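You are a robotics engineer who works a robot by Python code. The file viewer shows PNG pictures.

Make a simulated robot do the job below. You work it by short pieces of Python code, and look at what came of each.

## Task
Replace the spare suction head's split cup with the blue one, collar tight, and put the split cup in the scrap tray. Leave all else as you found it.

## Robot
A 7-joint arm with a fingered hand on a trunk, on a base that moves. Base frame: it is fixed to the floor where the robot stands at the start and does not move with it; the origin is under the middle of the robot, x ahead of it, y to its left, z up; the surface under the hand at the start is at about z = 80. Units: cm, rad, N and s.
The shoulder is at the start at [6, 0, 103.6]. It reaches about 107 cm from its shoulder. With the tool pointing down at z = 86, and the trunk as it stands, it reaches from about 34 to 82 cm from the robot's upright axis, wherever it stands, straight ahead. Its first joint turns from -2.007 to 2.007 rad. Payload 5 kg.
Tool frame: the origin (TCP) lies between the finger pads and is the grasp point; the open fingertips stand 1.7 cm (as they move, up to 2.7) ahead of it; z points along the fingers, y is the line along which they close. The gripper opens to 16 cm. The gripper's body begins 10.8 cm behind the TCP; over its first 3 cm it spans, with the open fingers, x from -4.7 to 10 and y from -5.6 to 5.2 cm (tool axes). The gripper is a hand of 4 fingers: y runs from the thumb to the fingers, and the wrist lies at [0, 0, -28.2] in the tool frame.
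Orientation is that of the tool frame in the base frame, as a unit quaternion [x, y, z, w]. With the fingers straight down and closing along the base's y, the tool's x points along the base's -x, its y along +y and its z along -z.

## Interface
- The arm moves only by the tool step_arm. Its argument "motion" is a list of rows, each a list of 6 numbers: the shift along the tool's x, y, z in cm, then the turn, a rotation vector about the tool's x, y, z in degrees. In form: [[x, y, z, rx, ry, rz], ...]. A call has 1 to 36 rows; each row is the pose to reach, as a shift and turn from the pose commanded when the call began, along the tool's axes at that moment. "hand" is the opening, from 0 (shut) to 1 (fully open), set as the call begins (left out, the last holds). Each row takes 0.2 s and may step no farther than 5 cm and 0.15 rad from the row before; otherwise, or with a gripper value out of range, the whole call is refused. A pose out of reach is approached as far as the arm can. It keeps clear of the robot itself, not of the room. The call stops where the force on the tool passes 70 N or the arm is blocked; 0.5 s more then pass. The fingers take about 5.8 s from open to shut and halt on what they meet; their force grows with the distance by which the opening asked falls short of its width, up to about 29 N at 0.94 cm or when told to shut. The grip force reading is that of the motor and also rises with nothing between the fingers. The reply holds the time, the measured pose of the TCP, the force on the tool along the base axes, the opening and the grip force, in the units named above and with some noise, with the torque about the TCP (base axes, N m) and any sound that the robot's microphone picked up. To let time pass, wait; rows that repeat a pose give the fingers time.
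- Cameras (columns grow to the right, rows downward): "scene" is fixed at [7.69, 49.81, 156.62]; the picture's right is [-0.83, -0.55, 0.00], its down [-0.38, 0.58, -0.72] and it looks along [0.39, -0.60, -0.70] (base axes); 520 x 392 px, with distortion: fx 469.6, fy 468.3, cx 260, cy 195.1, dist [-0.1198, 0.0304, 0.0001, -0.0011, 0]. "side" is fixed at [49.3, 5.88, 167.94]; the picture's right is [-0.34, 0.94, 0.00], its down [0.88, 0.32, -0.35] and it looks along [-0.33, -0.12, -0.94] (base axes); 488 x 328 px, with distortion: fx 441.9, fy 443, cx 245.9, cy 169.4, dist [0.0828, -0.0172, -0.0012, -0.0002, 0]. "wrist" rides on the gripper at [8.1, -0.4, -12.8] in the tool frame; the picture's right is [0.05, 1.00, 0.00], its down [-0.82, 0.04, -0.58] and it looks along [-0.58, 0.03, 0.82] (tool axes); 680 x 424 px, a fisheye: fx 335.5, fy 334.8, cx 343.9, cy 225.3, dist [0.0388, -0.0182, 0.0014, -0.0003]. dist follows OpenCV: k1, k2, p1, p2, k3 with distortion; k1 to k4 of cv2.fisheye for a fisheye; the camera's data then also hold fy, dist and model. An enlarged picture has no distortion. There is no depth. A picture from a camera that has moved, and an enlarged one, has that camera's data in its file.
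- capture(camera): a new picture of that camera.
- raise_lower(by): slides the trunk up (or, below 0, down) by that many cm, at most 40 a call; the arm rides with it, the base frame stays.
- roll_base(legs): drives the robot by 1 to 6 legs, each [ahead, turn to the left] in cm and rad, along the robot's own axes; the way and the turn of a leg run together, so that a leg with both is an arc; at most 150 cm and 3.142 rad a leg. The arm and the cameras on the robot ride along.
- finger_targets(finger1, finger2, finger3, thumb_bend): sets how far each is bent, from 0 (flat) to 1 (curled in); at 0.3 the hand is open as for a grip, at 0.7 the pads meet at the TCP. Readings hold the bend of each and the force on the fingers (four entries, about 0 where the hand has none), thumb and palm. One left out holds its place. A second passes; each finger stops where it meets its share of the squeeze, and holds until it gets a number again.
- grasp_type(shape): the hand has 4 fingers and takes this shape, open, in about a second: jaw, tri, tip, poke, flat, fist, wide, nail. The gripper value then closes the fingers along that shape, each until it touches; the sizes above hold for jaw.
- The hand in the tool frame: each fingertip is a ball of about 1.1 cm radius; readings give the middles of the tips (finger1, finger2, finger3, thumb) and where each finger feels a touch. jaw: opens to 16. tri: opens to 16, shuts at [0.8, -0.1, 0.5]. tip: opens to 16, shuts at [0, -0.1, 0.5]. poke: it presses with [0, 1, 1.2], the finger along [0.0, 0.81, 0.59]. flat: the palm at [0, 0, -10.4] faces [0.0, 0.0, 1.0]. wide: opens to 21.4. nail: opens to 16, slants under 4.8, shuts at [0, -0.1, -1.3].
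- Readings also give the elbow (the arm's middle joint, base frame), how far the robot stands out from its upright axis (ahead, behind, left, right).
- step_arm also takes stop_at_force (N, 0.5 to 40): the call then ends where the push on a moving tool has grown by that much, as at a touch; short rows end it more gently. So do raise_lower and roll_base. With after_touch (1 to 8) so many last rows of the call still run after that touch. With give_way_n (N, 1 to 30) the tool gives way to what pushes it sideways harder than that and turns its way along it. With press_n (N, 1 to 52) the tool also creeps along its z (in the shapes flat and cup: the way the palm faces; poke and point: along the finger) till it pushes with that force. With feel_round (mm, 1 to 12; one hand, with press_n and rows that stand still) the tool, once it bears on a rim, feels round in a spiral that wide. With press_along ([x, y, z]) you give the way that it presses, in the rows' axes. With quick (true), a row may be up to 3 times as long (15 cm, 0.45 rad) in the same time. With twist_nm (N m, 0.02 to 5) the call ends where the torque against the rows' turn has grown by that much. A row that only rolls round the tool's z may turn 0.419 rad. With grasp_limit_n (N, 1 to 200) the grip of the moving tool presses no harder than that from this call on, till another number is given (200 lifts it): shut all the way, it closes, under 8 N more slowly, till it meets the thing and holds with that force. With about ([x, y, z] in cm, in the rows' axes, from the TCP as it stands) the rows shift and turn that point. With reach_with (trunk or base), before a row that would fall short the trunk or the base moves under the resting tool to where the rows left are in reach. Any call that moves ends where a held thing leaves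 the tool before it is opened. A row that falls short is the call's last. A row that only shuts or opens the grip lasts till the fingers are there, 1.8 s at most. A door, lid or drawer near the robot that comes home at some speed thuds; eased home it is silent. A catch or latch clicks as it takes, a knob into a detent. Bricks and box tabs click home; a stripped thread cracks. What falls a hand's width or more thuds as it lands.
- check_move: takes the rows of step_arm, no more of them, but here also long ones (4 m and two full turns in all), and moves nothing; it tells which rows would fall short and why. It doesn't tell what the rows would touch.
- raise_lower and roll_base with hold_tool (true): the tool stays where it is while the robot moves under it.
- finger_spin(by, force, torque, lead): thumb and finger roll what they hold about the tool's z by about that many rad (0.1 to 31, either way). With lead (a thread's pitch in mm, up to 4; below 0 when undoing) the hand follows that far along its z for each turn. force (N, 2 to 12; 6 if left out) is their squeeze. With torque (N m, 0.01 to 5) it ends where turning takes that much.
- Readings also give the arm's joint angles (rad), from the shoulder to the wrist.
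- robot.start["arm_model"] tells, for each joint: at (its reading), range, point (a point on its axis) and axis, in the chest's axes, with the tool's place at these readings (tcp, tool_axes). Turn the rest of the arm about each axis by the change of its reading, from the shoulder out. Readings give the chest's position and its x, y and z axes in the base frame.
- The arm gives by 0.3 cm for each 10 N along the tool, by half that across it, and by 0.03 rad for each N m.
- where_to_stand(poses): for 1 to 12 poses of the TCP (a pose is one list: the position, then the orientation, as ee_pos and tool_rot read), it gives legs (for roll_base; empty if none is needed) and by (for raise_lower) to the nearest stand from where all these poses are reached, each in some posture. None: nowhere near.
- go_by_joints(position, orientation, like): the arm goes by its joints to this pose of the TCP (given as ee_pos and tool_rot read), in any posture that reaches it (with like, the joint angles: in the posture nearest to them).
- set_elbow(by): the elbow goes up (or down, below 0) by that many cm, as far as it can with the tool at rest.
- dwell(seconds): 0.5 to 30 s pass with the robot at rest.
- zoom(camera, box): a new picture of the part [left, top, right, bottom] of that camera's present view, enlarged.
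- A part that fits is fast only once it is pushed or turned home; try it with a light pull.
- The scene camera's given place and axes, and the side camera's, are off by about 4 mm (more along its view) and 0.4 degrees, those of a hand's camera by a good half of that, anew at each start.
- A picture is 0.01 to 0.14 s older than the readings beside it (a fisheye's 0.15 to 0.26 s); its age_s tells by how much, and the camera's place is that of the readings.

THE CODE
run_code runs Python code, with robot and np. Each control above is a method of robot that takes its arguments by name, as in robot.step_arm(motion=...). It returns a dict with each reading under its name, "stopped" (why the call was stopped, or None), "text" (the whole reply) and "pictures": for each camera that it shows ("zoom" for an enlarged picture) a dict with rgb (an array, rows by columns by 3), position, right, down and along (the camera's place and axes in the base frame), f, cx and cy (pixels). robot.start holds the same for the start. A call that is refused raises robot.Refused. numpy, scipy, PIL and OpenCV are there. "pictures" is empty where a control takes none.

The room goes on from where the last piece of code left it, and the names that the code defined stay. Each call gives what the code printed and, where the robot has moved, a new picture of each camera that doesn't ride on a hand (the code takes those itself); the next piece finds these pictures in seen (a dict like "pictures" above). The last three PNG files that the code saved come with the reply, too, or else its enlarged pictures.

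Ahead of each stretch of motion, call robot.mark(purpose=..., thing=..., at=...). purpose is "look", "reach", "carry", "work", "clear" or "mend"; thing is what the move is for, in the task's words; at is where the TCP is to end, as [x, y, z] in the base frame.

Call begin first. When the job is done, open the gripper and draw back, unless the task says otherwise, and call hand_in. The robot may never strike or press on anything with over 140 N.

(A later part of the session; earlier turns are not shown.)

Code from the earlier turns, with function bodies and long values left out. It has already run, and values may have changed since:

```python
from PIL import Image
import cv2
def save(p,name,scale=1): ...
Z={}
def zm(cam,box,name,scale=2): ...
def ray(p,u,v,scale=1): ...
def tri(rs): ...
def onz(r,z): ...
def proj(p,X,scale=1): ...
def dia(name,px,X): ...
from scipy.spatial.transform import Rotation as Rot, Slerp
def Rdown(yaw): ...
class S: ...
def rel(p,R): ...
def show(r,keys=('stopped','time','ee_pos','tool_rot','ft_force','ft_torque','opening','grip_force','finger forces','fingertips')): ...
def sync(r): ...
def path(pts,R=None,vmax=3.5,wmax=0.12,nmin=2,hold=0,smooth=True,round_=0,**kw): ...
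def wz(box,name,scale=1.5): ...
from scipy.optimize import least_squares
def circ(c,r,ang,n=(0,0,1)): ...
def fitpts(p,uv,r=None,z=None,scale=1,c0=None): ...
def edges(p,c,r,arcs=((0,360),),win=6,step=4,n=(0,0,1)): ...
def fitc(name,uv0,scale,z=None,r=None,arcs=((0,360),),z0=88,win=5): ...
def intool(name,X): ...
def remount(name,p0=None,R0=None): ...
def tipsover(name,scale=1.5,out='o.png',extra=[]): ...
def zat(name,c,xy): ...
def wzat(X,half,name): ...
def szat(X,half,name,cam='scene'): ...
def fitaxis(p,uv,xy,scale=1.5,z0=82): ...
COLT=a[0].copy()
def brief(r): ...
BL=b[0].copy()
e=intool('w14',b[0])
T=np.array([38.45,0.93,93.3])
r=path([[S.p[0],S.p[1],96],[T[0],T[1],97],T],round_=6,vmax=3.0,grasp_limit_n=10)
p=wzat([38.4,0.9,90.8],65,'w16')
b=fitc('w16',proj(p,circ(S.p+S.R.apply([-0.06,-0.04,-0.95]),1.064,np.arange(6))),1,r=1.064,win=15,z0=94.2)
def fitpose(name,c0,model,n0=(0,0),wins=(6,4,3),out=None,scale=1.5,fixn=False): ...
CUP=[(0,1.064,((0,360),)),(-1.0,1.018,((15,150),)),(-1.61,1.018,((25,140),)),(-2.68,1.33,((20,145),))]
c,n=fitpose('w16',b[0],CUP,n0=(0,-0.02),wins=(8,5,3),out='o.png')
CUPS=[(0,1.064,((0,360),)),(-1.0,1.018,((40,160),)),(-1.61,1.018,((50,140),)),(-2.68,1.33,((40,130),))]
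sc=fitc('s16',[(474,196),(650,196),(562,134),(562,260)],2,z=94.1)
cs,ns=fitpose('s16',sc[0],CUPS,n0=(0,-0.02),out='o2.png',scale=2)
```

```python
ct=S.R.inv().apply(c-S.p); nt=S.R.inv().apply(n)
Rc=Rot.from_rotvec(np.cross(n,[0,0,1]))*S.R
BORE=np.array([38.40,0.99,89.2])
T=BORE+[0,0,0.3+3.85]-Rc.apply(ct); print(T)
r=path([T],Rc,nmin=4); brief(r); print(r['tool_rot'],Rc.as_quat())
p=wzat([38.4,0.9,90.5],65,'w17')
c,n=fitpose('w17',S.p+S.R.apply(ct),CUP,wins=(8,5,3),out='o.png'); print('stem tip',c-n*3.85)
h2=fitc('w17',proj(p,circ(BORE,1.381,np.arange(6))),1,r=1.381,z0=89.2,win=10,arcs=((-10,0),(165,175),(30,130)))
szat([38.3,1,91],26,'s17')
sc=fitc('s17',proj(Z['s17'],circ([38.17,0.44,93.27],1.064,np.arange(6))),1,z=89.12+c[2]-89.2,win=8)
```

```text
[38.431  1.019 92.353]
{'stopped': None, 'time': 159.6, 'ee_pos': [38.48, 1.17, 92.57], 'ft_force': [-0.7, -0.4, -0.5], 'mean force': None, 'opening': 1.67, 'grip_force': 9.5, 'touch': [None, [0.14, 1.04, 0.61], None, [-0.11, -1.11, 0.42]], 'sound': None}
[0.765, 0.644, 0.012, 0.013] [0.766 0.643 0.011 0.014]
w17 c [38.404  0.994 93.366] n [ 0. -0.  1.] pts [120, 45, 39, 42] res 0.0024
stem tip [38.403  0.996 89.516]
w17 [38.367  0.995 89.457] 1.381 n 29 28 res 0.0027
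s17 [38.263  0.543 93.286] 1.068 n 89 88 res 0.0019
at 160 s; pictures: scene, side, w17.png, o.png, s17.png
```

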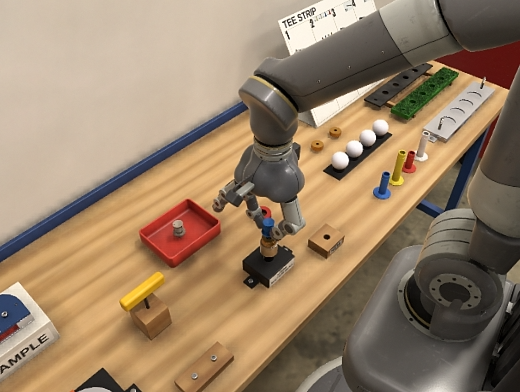

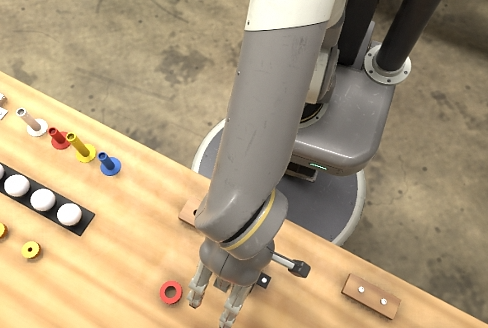

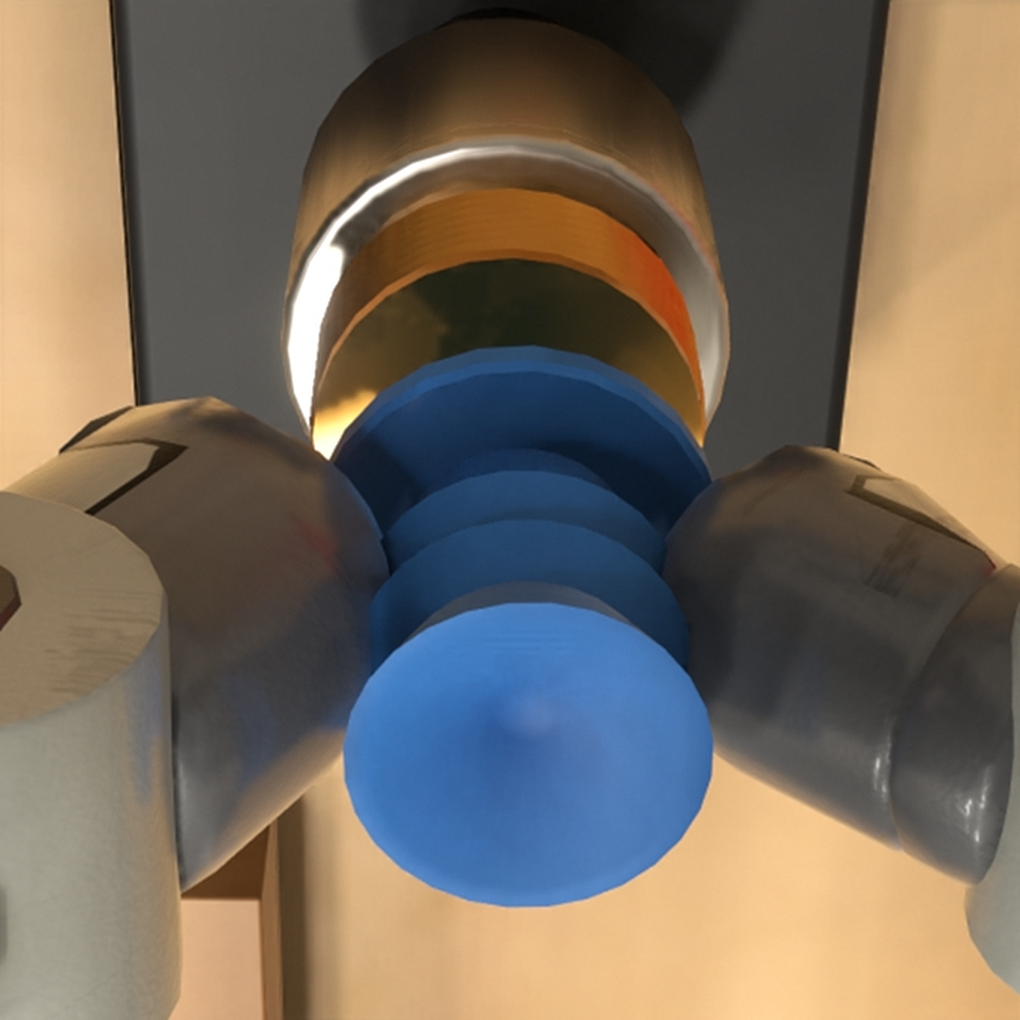

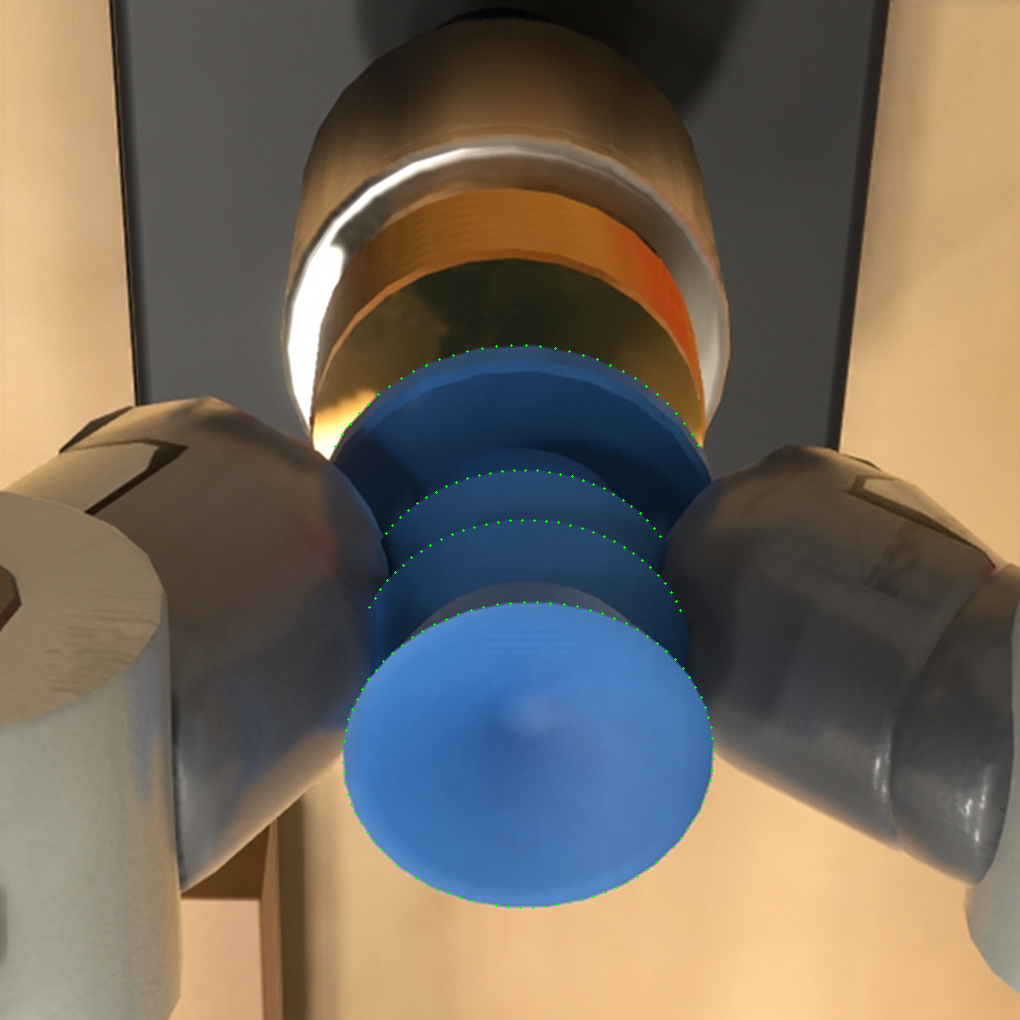

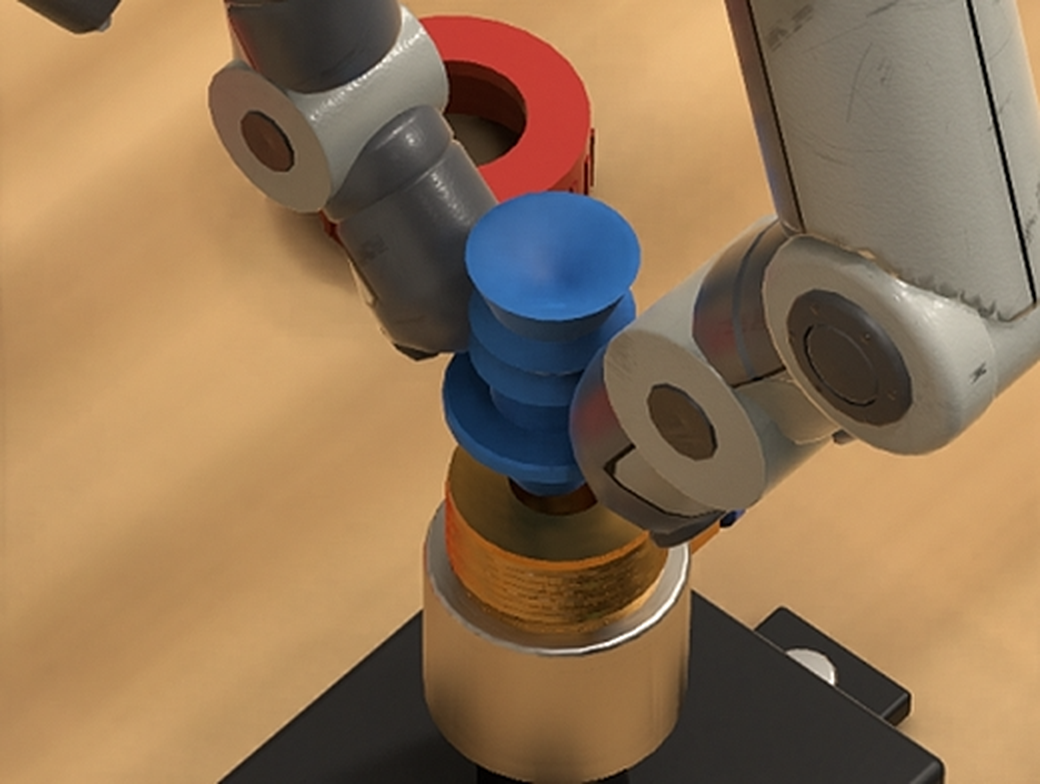

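```python
SB=np.array([38.163,0.456,89.12])
def relD(wname,cw,bw,sname,cs,sb=SB):
    ow=Z[wname]['position']; dw=(bw-ow)/np.linalg.norm(bw-ow)
    os_=Z[sname]['position']; ds=(cs-os_)/np.linalg.norm(cs-os_)
    return tri([(cw-bw,dw),(cs-sb,ds)])
D=relD('w17',c,h2[0],'s17',sc[0]); print(D)
print(relD('w16',np.array([38.454,0.893,94.297]),np.array([38.404,1.038,89.3]),'s16',cs))
print(relD('w11',np.array([38.392,0.916,95.327]),np.array([38.41,0.842,89.375]),'s11',np.array([38.211,0.385,95.])))
```

```text
(array([0.051, 0.179, 4.27 ]), [0.01, 0.01])
(array([ 0.069, -0.067,  5.118]), [0.02, 0.02])
(array([-0.026,  0.091,  6.045]), [0.03, 0.03])
at 160 s; pictures: none, as the robot has not moved
```

```python
P0=S.p.copy(); Rk=S.R
robot.mark(purpose='work',thing='blue cup',at=[38.38,0.87,90.75])
r=path([P0+[-0.055,-0.15,-0.12],P0+[-0.055,-0.15,-1.9]],vmax=0.14,smooth=False,stop_at_force=4); show(r)
S.R=Rk
p=wzat([38.4,0.9,90.5],65,'w18')
c,n=fitpose('w18',S.p+S.R.apply(ct),CUP,wins=(12,8,5,3)); print(intool('w18',c),ct)
szat([38.3,1,90],22,'s18')
sc=fitc('s18',[(467,253),(668,253),(567,178),(567,329)],2,z=91.8,win=12)
```

```text
time: 162.7
ee_pos: [38.3, 1.0, 90.96]
tool_rot: [0.765, 0.644, 0.011, 0.014]
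ft_force: [0.6, 1.4, 1.7]
ft_torque: [-0.02, -0.01, -0.02]
opening: 1.71
grip_force: 10.5
shape: tip
bend: [0.22, 0.67, 0.27, 0.65]
finger forces: [0.0, 9.3, 0.1, 0.0, 8.9, 0.0]
fingertips: [[3.03, 10.04, 0.2], [-0.03, 1.71, 0.6], [-2.99, 9.43, 0.42], [-0.01, -2.14, 0.37]]
touch: [-, [0.11, 1.02, 0.6], -, [-0.1, -1.06, 0.39]]
joint angles: [-0.086, -0.117, -0.047, 2.416, -0.267, 0.942, -0.026]
elbow: [5.48, -0.06, 142.4]
joints allow a turn about the tool's z of: [3.142, -2.967]
trunk travel left (down, up): [-64.5, 34.5]
robot x, y, heading: [0.13, -0.06, 0.002]
stands out: [50.4, 30.2, 34.5, 34.5]
chest position: [0.02, 0.11, 103.44]
chest axes: [[1.0, 0.0, 0.0], [0.0, 1.0, -0.0001], [0.0, 0.0001, 1.0]]
stopped in row 13: the force on the tool changed by as much as was asked; the commanded pose now lies on the row's line, as far along as the tool got
w18 c [38.28   0.981 91.981] n [-0.001  0.     1.   ] pts [120, 45, 39, 42] res 0.0024
[-0.024  0.02  -1.021] [-0.036  0.01  -0.997]
s18 [38.193  0.383 91.8  ] 1.07 n 88 84 res 0.0028
at 163 s; pictures: scene, side, w18.png, s18.png
```

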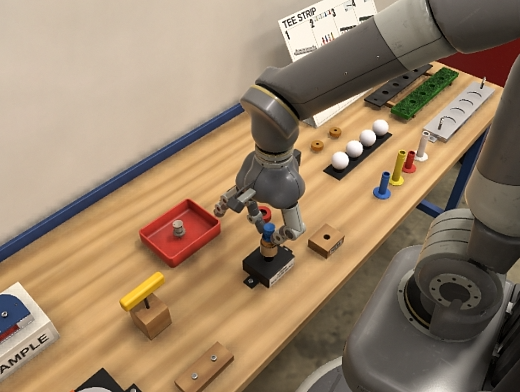

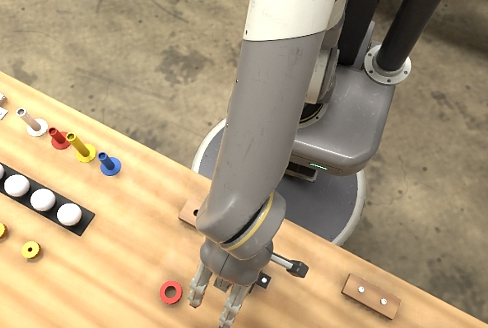

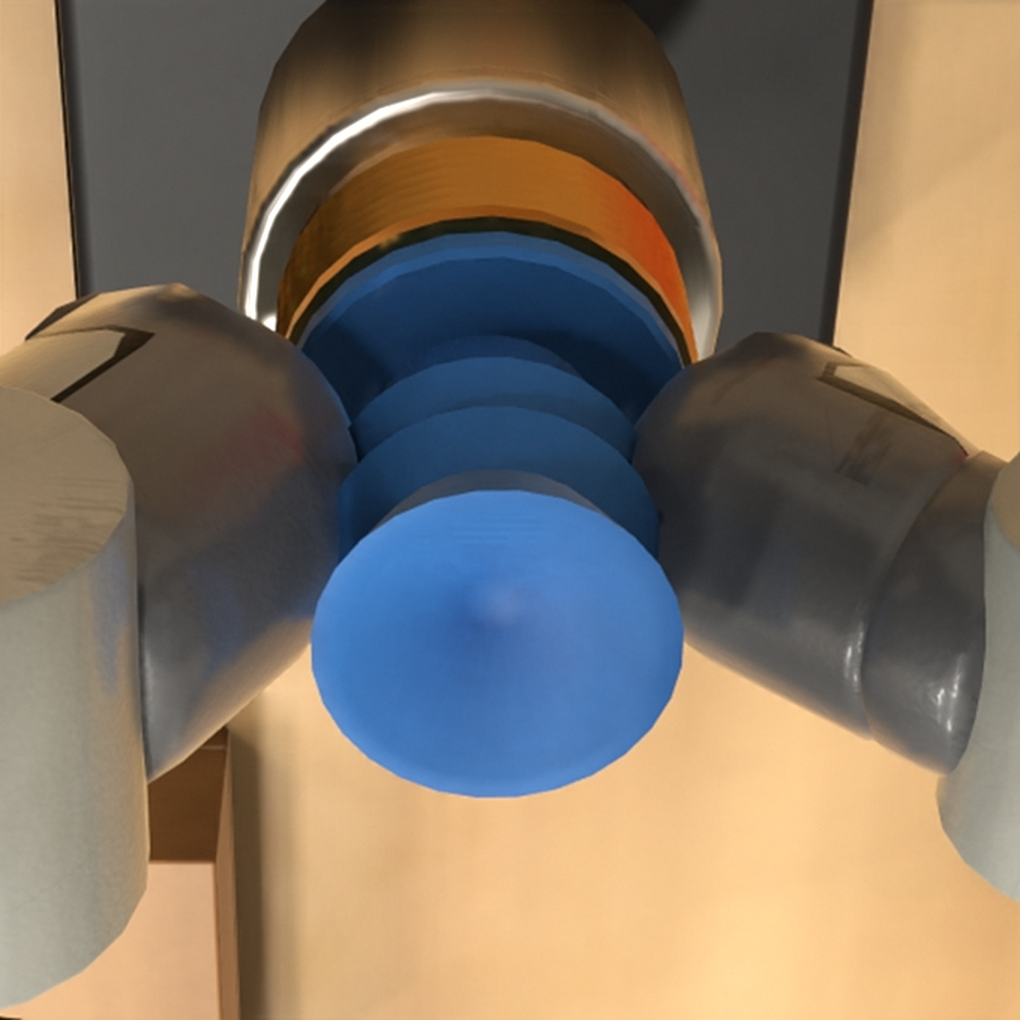

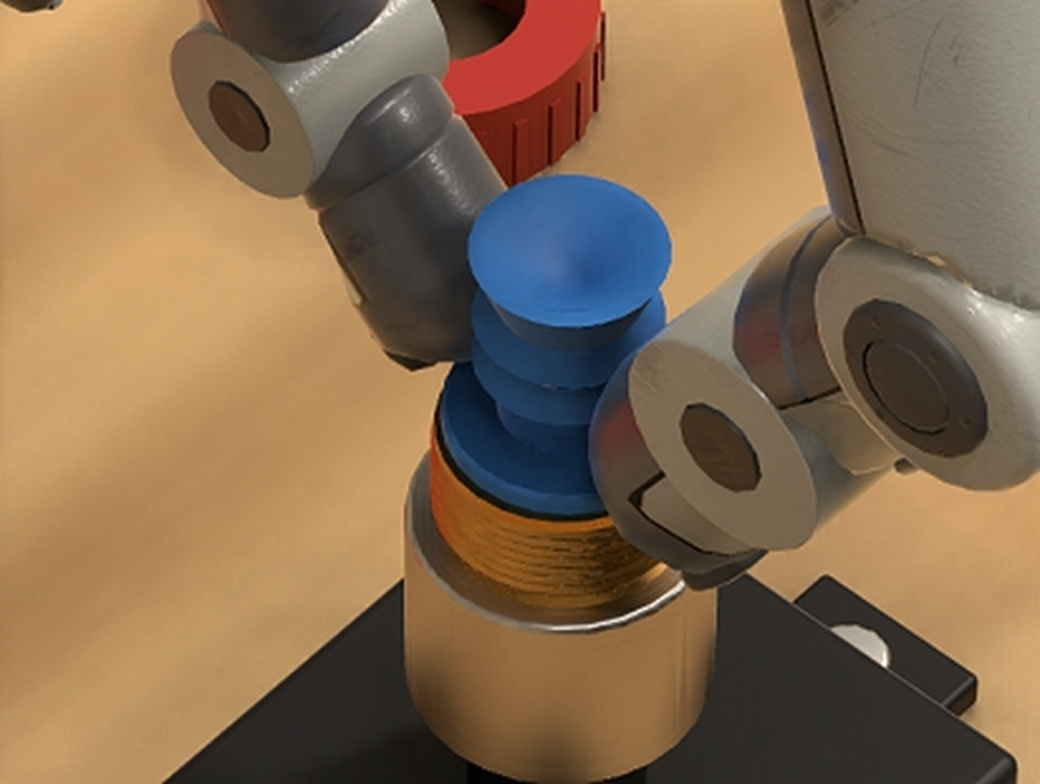

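```python
S.p=np.array([P0[0]-0.055,P0[1]-0.15,90.78])
r=path([S.p+[0,0.06,-0.14]],nmin=3); show(r)
szat([38.3,1,90],22,'s19')
sc=fitc('s19',[(467,253),(668,253),(567,178),(567,329)],2,z=91.8,win=12)
sc=fitc('s9',[(467,253),(668,253),(567,178),(567,329)],2,z=91.8,win=12)
```

```text
time: 163.3
ee_pos: [38.3, 1.0, 90.95]
tool_rot: [0.765, 0.644, 0.011, 0.014]
ft_force: [0.9, -0.1, 3.5]
ft_torque: [0.02, -0.03, 0.02]
opening: 1.71
grip_force: 9.7
shape: tip
bend: [0.22, 0.67, 0.27, 0.65]
finger forces: [0.0, 9.4, 0.0, 0.0, 9.0, 0.0]
fingertips: [[3.03, 10.04, 0.2], [-0.03, 1.71, 0.6], [-2.99, 9.43, 0.42], [-0.01, -2.14, 0.37]]
touch: [-, [0.09, 1.02, 0.56], -, [-0.18, -1.09, 0.38]]
joint angles: [-0.086, -0.115, -0.047, 2.416, -0.267, 0.941, -0.026]
elbow: [5.29, -0.47, 142.41]
joints allow a turn about the tool's z of: [3.142, -2.967]
trunk travel left (down, up): [-64.5, 34.5]
robot x, y, heading: [0.13, -0.06, 0.002]
stands out: [50.4, 30.2, 34.5, 34.5]
chest position: [0.01, 0.11, 103.45]
chest axes: [[1.0, 0.0, 0.0001], [0.0, 1.0, -0.0001], [-0.0001, 0.0001, 1.0]]
s19 [38.193  0.385 91.8  ] 1.07 n 88 84 res 0.0031
s9 [38.198  0.428 91.8  ] 1.071 n 84 74 res 0.0028
at 163 s; pictures: scene, side, s19.png
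```

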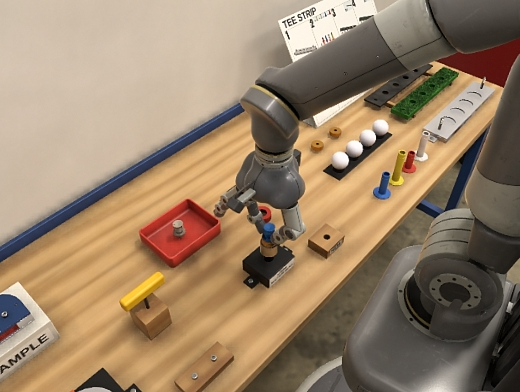

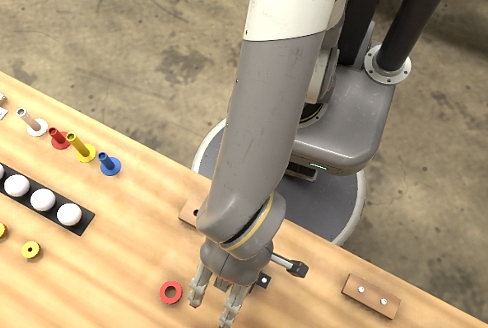

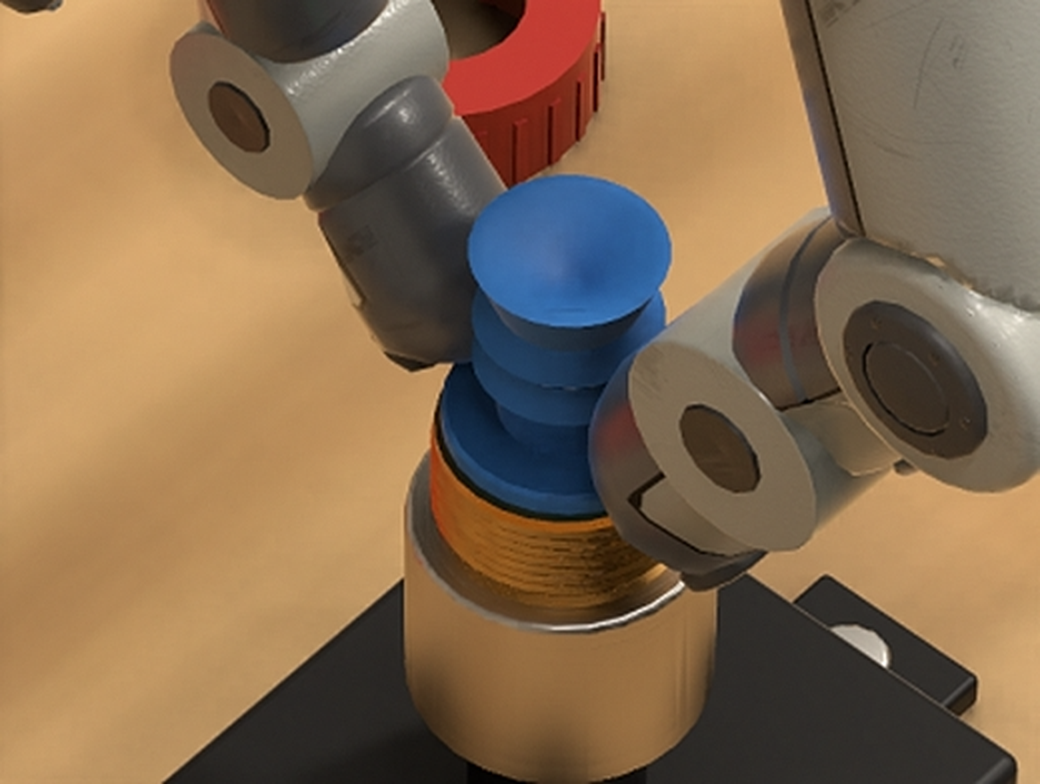

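```python
robot.mark(purpose='clear',thing='blue cup',at=[38.38,0.93,96])
r=path([S.p+[0,0,0.12]],nmin=2,hold=2,hand=0.33); brief(r)
T=np.array([47.02,-10,82.35])
robot.mark(purpose='reach',thing='collar',at=[47.02,-10,81.9])
r=path([[S.p[0],S.p[1],97.5],[T[0],T[1],95],T],Rdown(-100),round_=5,vmax=3.2); brief(r)
p=wzat([47,-10,81.2],75,'w20')
a=fitc('w20',proj(p,circ(COLT,2.051,np.arange(6))),1,r=2.051,z0=81.5,win=20); print(intool('w20',a[0]))
szat([38.3,1,90],22,'s20')
sc=fitc('s20',[(467,253),(668,253),(567,178),(567,329)],2,z=91.8,win=12)
zm('side',[220,243,260,280],'d20')
dc=fitc('d20',[(368,263),(591,263),(479,151),(479,375)],2,z=91.8)
```

```text
{'stopped': None, 'time': 165.4, 'ee_pos': [38.3, 1.01, 90.96], 'ft_force': [-0.4, 0.3, 0.6], 'mean force': [0.08, -0.15, 0.25], 'opening': 5.24, 'grip_force': 0.1, 'touch': None, 'sound': None}
{'stopped': None, 'time': 168.9, 'ee_pos': [46.94, -9.74, 82.66], 'ft_force': [0.5, -0.4, 0.2], 'mean force': None, 'opening': 5.26, 'grip_force': 0.1, 'touch': None, 'sound': None}
w20 [ 47.073 -10.068  81.115] 2.051 n 90 89 res 0.0034
[-0.058  0.064  1.235]
s20 [38.191  0.383 91.8  ] 1.072 n 90 89 res 0.003
d20 [38.361  0.772 91.8  ] 1.066 n 82 77 res 0.0034
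at 169 s; pictures: scene, side, w20.png, s20.png, d20.png
```

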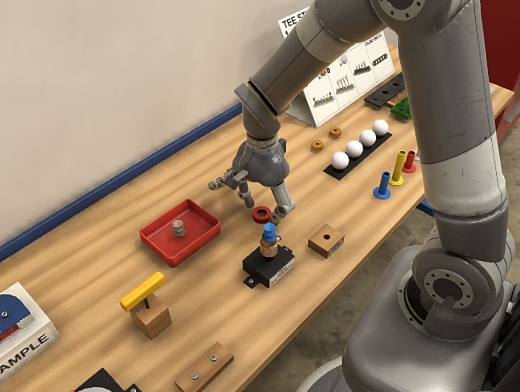

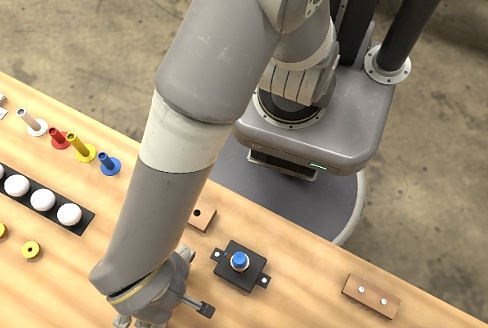

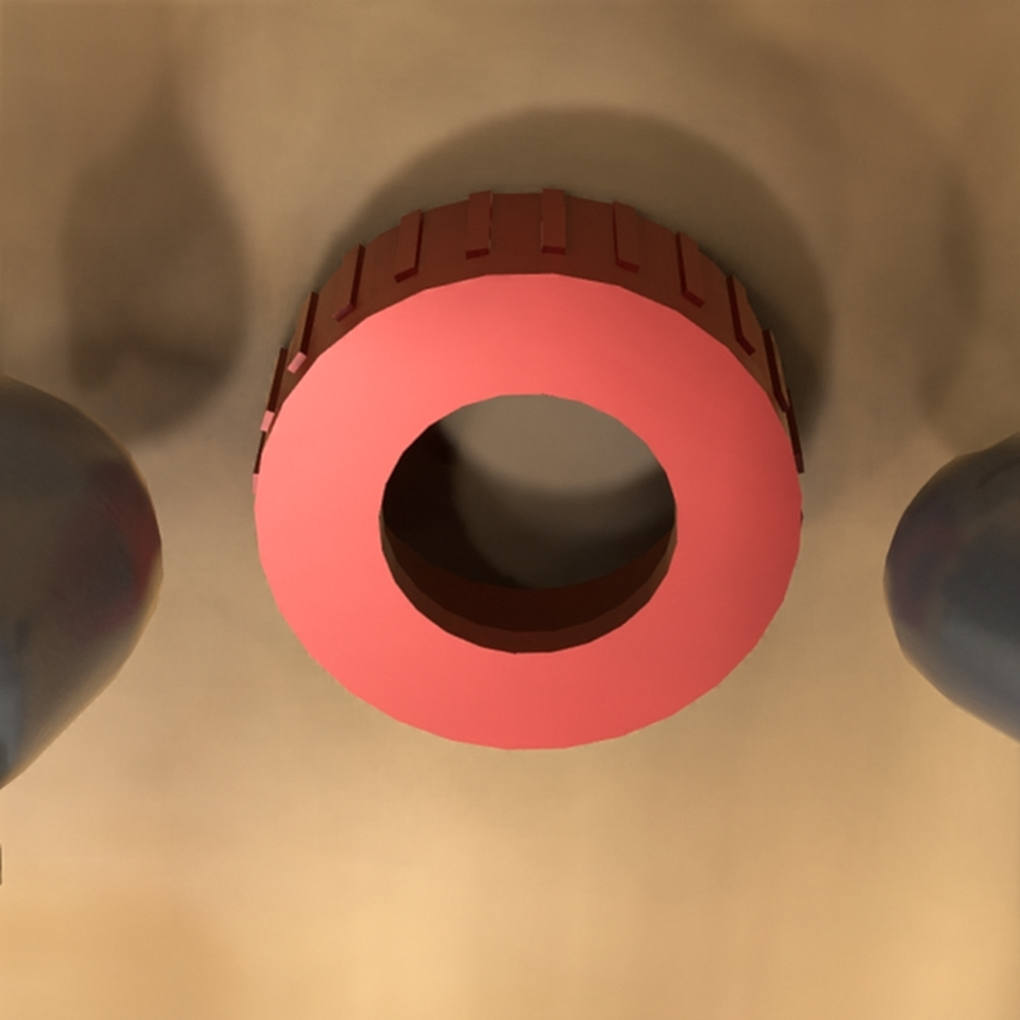

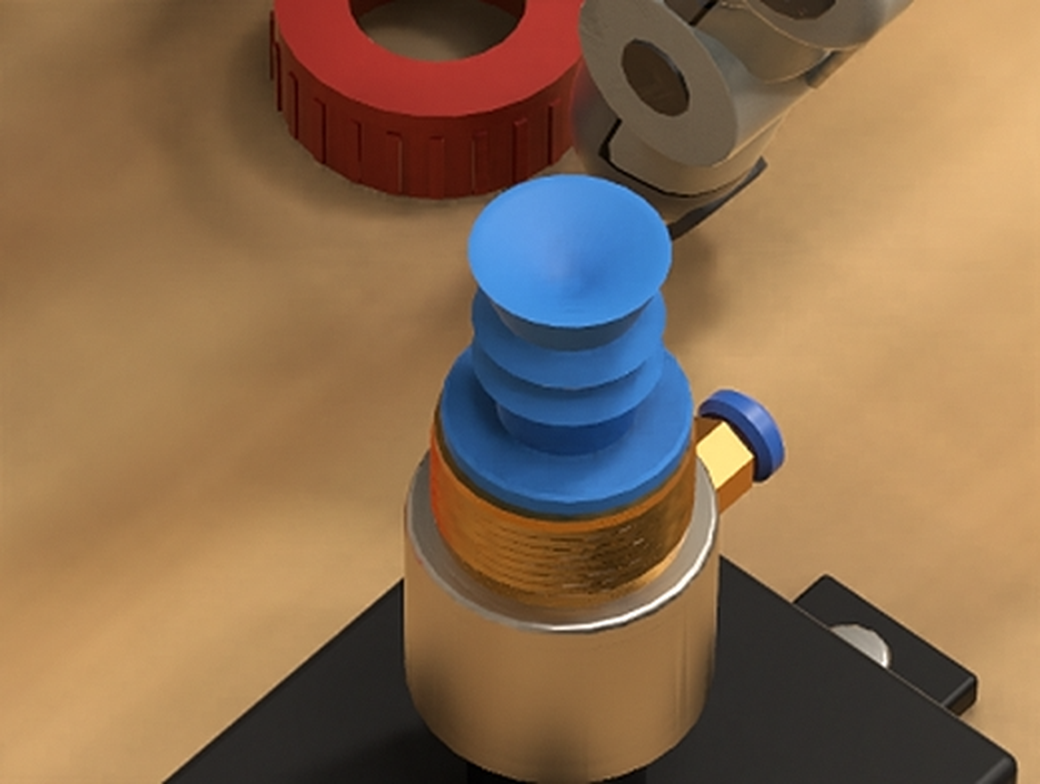

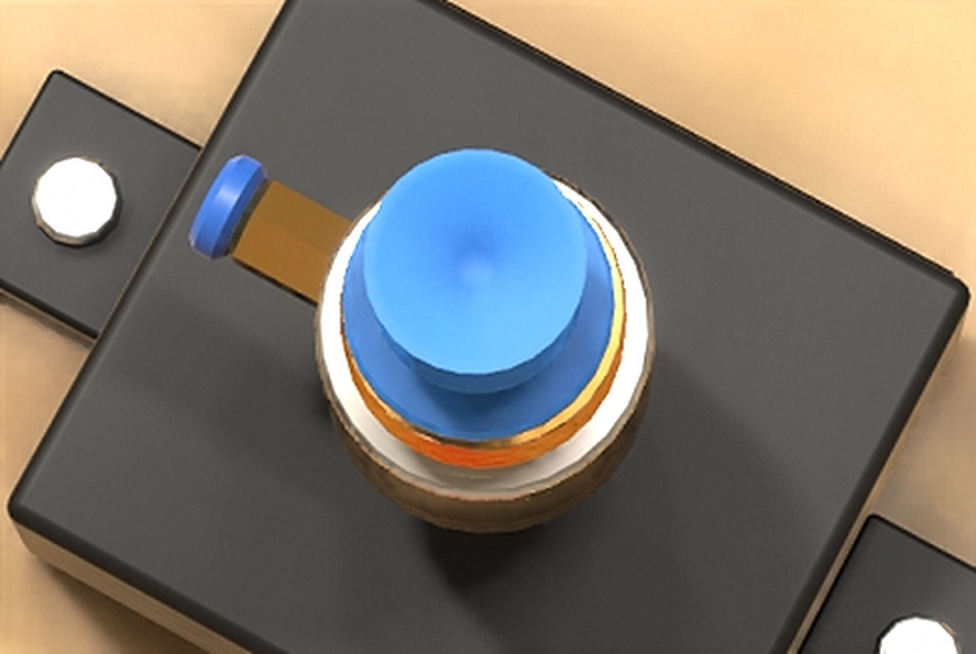

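```python
S.p=S.p+[0,0,0.35]
T=np.array([47.06,-10.07,81.6])
r=path([[T[0],T[1],82.3],T],vmax=0.15,smooth=False,stop_at_force=3,hand=0.29); brief(r)
S.p=np.array([T[0],T[1],r['ee_pos'][2]]); S.R=Rdown(-100)
p=wzat([47,-10,81.2],75,'w21')
a=fitc('w21',proj(p,circ(S.p-[0,0,0.4],2.051,np.arange(6))),1,r=2.051,z0=81.5,win=20); e=intool('w21',a[0]); print(e)
if abs(e[0])<0.12 and abs(e[1])<0.15:
    r=robot.step_arm(motion=[[0,0,0,0,0,0]],hand=0,grasp_limit_n=7.5); S.last=r; show(r)
    p=wzat([47,-10,81.2],75,'w22')
    COL=[(0,2.051,((15,145),(200,325))),(0,1.12,((0,360),))]
    c,n=fitpose('w22',a[0],COL,wins=(12,8,5,3),out='o.png'); print(intool('w22',c))
szat([46,-10,80.5],20,'s22')
```

```text
{'stopped': "stopped in row 7: the force on the tool changed by as much as was asked; the commanded pose now lies on the row's line, as far along as the tool got", 'time': 170.8, 'ee_pos': [47.13, -10.02, 81.85], 'ft_force': [-0.3, -0.2, 1.5], 'mean force': None, 'opening': 4.71, 'grip_force': 0.1, 'touch': [None, [-0.08, 3.29, 1.99], None, None], 'sound': None}
w21 [46.971 -9.965 81.453] 2.051 n 88 88 res 0.0038
[ 0.088 -0.106  0.397]
time: 172.1
ee_pos: [47.11, -10.02, 81.83]
tool_rot: [0.765, 0.644, 0.0, -0.001]
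ft_force: [-0.4, -0.2, 0.6]
mean force: [-0.06, 0.12, 0.71]
ft_torque: [-0.01, 0.01, -0.05]
opening: 3.64
grip_force: 7.9
shape: tip
bend: [0.1, 0.62, 0.11, 0.61]
finger forces: [0.0, 6.3, 0.0, 0.0, 6.6, 0.0]
fingertips: [[3.04, 11.53, -0.65], [-0.01, 2.85, 0.56], [-2.96, 11.41, -0.6], [0.0, -2.97, 0.39]]
touch: [-, [0.04, 2.02, 0.63], -, [-0.02, -2.09, 0.6]]
joint angles: [0.073, 0.316, -0.182, 2.189, -0.098, 0.749, -0.347]
elbow: [21.68, -2.27, 139.08]
joints allow a turn about the tool's z of: [5.411, -3.316]
trunk travel left (down, up): [-64.5, 34.5]
robot x, y, heading: [0.13, -0.06, 0.002]
stands out: [60.5, 30.2, 34.5, 34.5]
chest position: [0.02, 0.1, 103.44]
chest axes: [[1.0, 0.0, 0.0], [0.0, 1.0, 0.0], [0.0, 0.0, 1.0]]
w22 c [47.053 -9.981 81.477] n [-0.008  0.003  1.   ] pts [86, 120] res 0.0028
[ 0.086 -0.022  0.373]
at 172 s; pictures: scene, side, w22.png, o.png, s22.png
```

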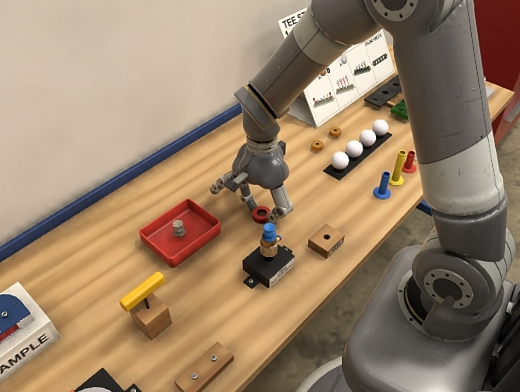

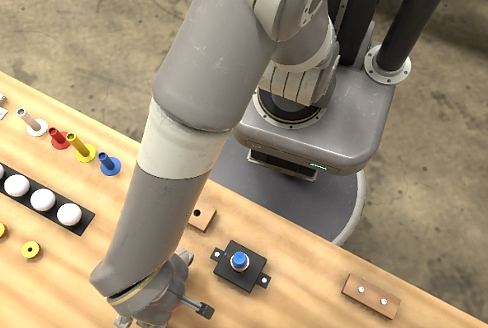

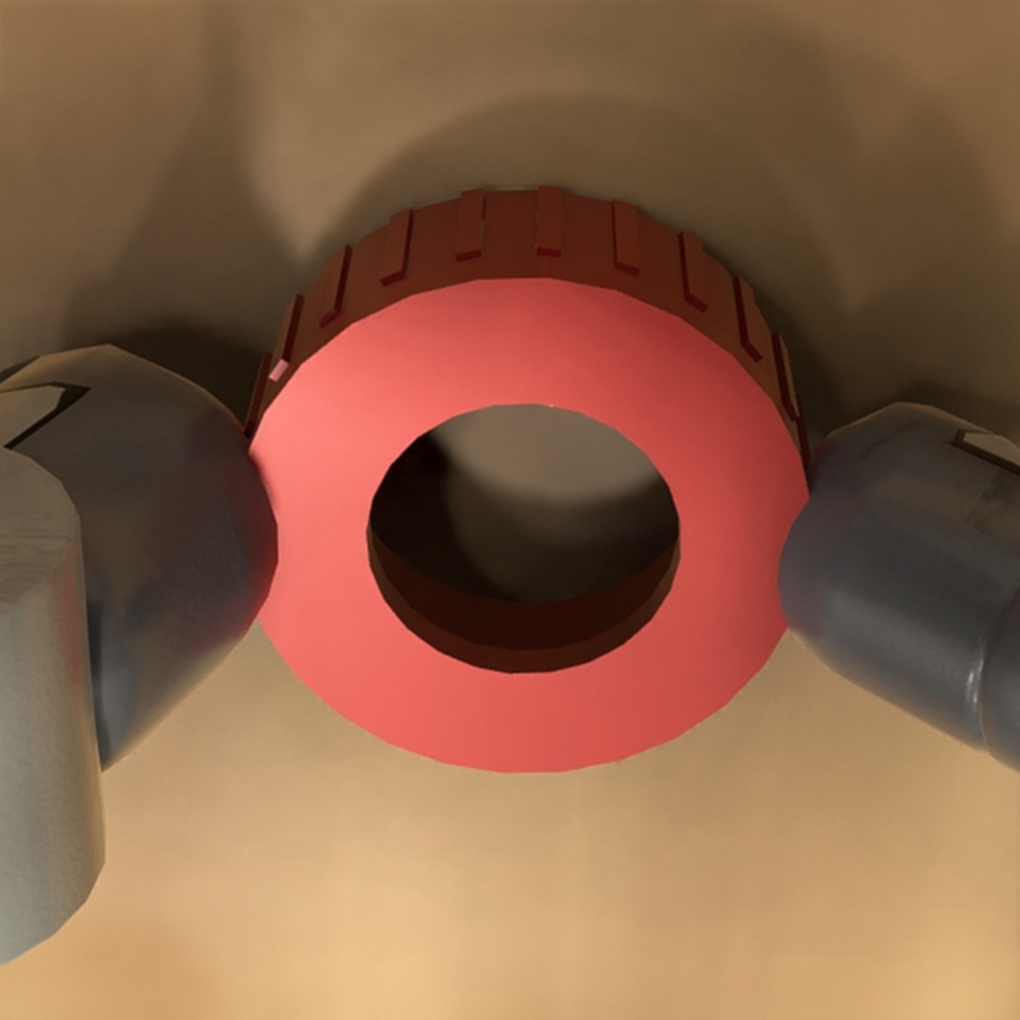

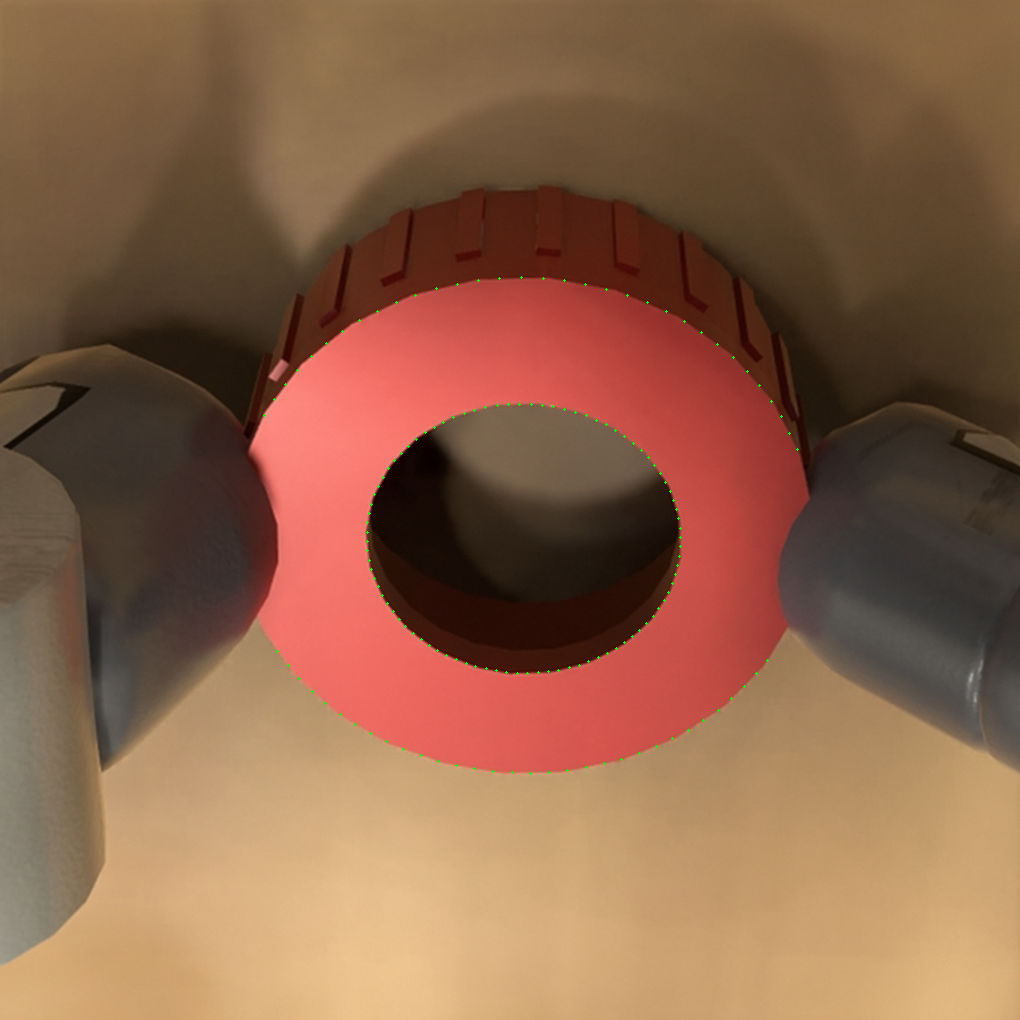

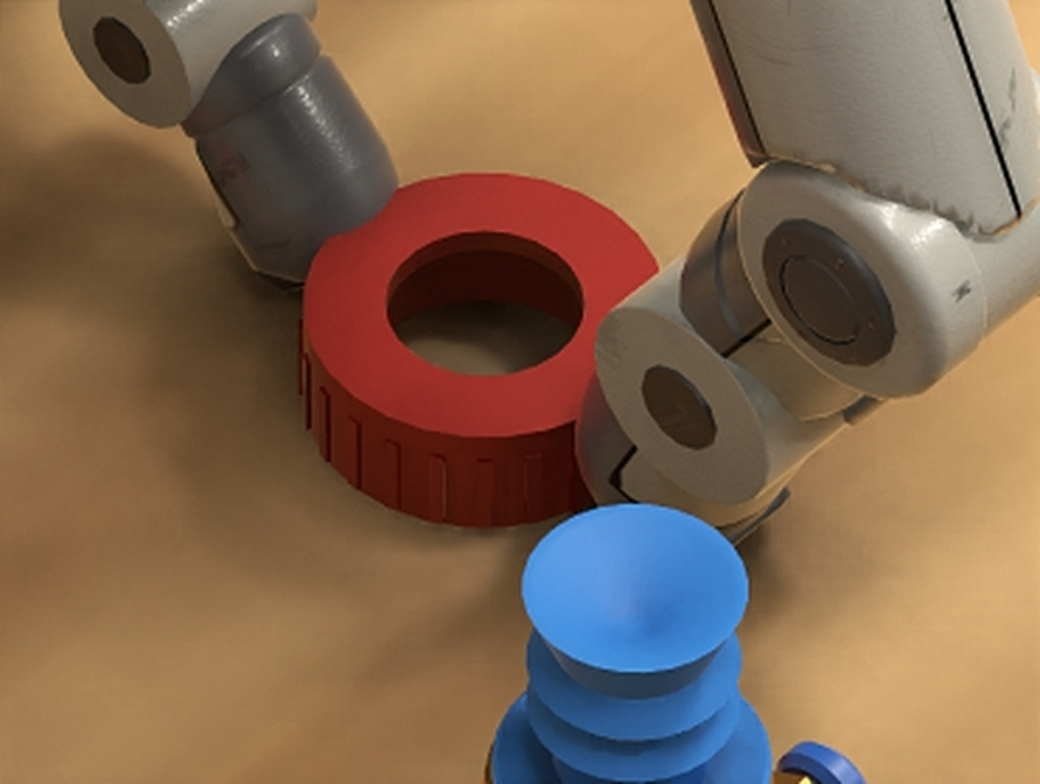

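```python
ct=intool('w22',c)
robot.mark(purpose='carry',thing='collar',at=[38.38,0.88,91.0])
r=path([S.p+[0,0,2.0]],vmax=0.8); brief(r)
p=wzat(S.p-[0,0,0.6],75,'w23')
c,n=fitpose('w23',S.p+S.R.apply(ct),COL,wins=(12,8,5,3),out='o.png'); e=intool('w23',c); print(e)
if np.linalg.norm(e-ct)<0.12 and n[2]>0.995 and r['opening']>3.2:
    ct=e
    T=np.array([38.38,0.85,94.7])
    r=path([[S.p[0],S.p[1],97],[T[0],T[1],97.2],T],round_=4,vmax=2.4); brief(r)
    p=wzat(S.p-[0,0,2.5],85,'w24')
    c,n=fitpose('w24',S.p+S.R.apply(ct),COL,wins=(12,8,5,3),out='o.png'); print(intool('w24',c))
    szat([38.3,1,92],26,'s24')
```

```text
{'stopped': None, 'time': 173.4, 'ee_pos': [47.06, -10.0, 83.91], 'ft_force': [0.6, 0.7, -0.6], 'mean force': None, 'opening': 3.6, 'grip_force': 6.5, 'touch': [None, [-0.1, 2.01, 0.6], None, [-0.03, -1.98, 0.48]], 'sound': None}
w23 c [47.073 -9.977 83.487] n [-0.009  0.003  1.   ] pts [85, 117] res 0.0029
[ 0.094 -0.004  0.363]
{'stopped': None, 'time': 177.3, 'ee_pos': [38.26, 1.0, 94.62], 'ft_force': [0.0, 0.2, -0.1], 'mean force': None, 'opening': 3.6, 'grip_force': 6.8, 'touch': [None, [-0.02, 1.97, 0.58], None, [0.05, -2.01, 0.48]], 'sound': None}
w24 c [38.394  0.939 94.33 ] n [-0.009  0.003  1.   ] pts [84, 116] res 0.0032
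[ 0.09  -0.001  0.37 ]
at 177 s; pictures: scene, side, w24.png, o.png, s24.png
```

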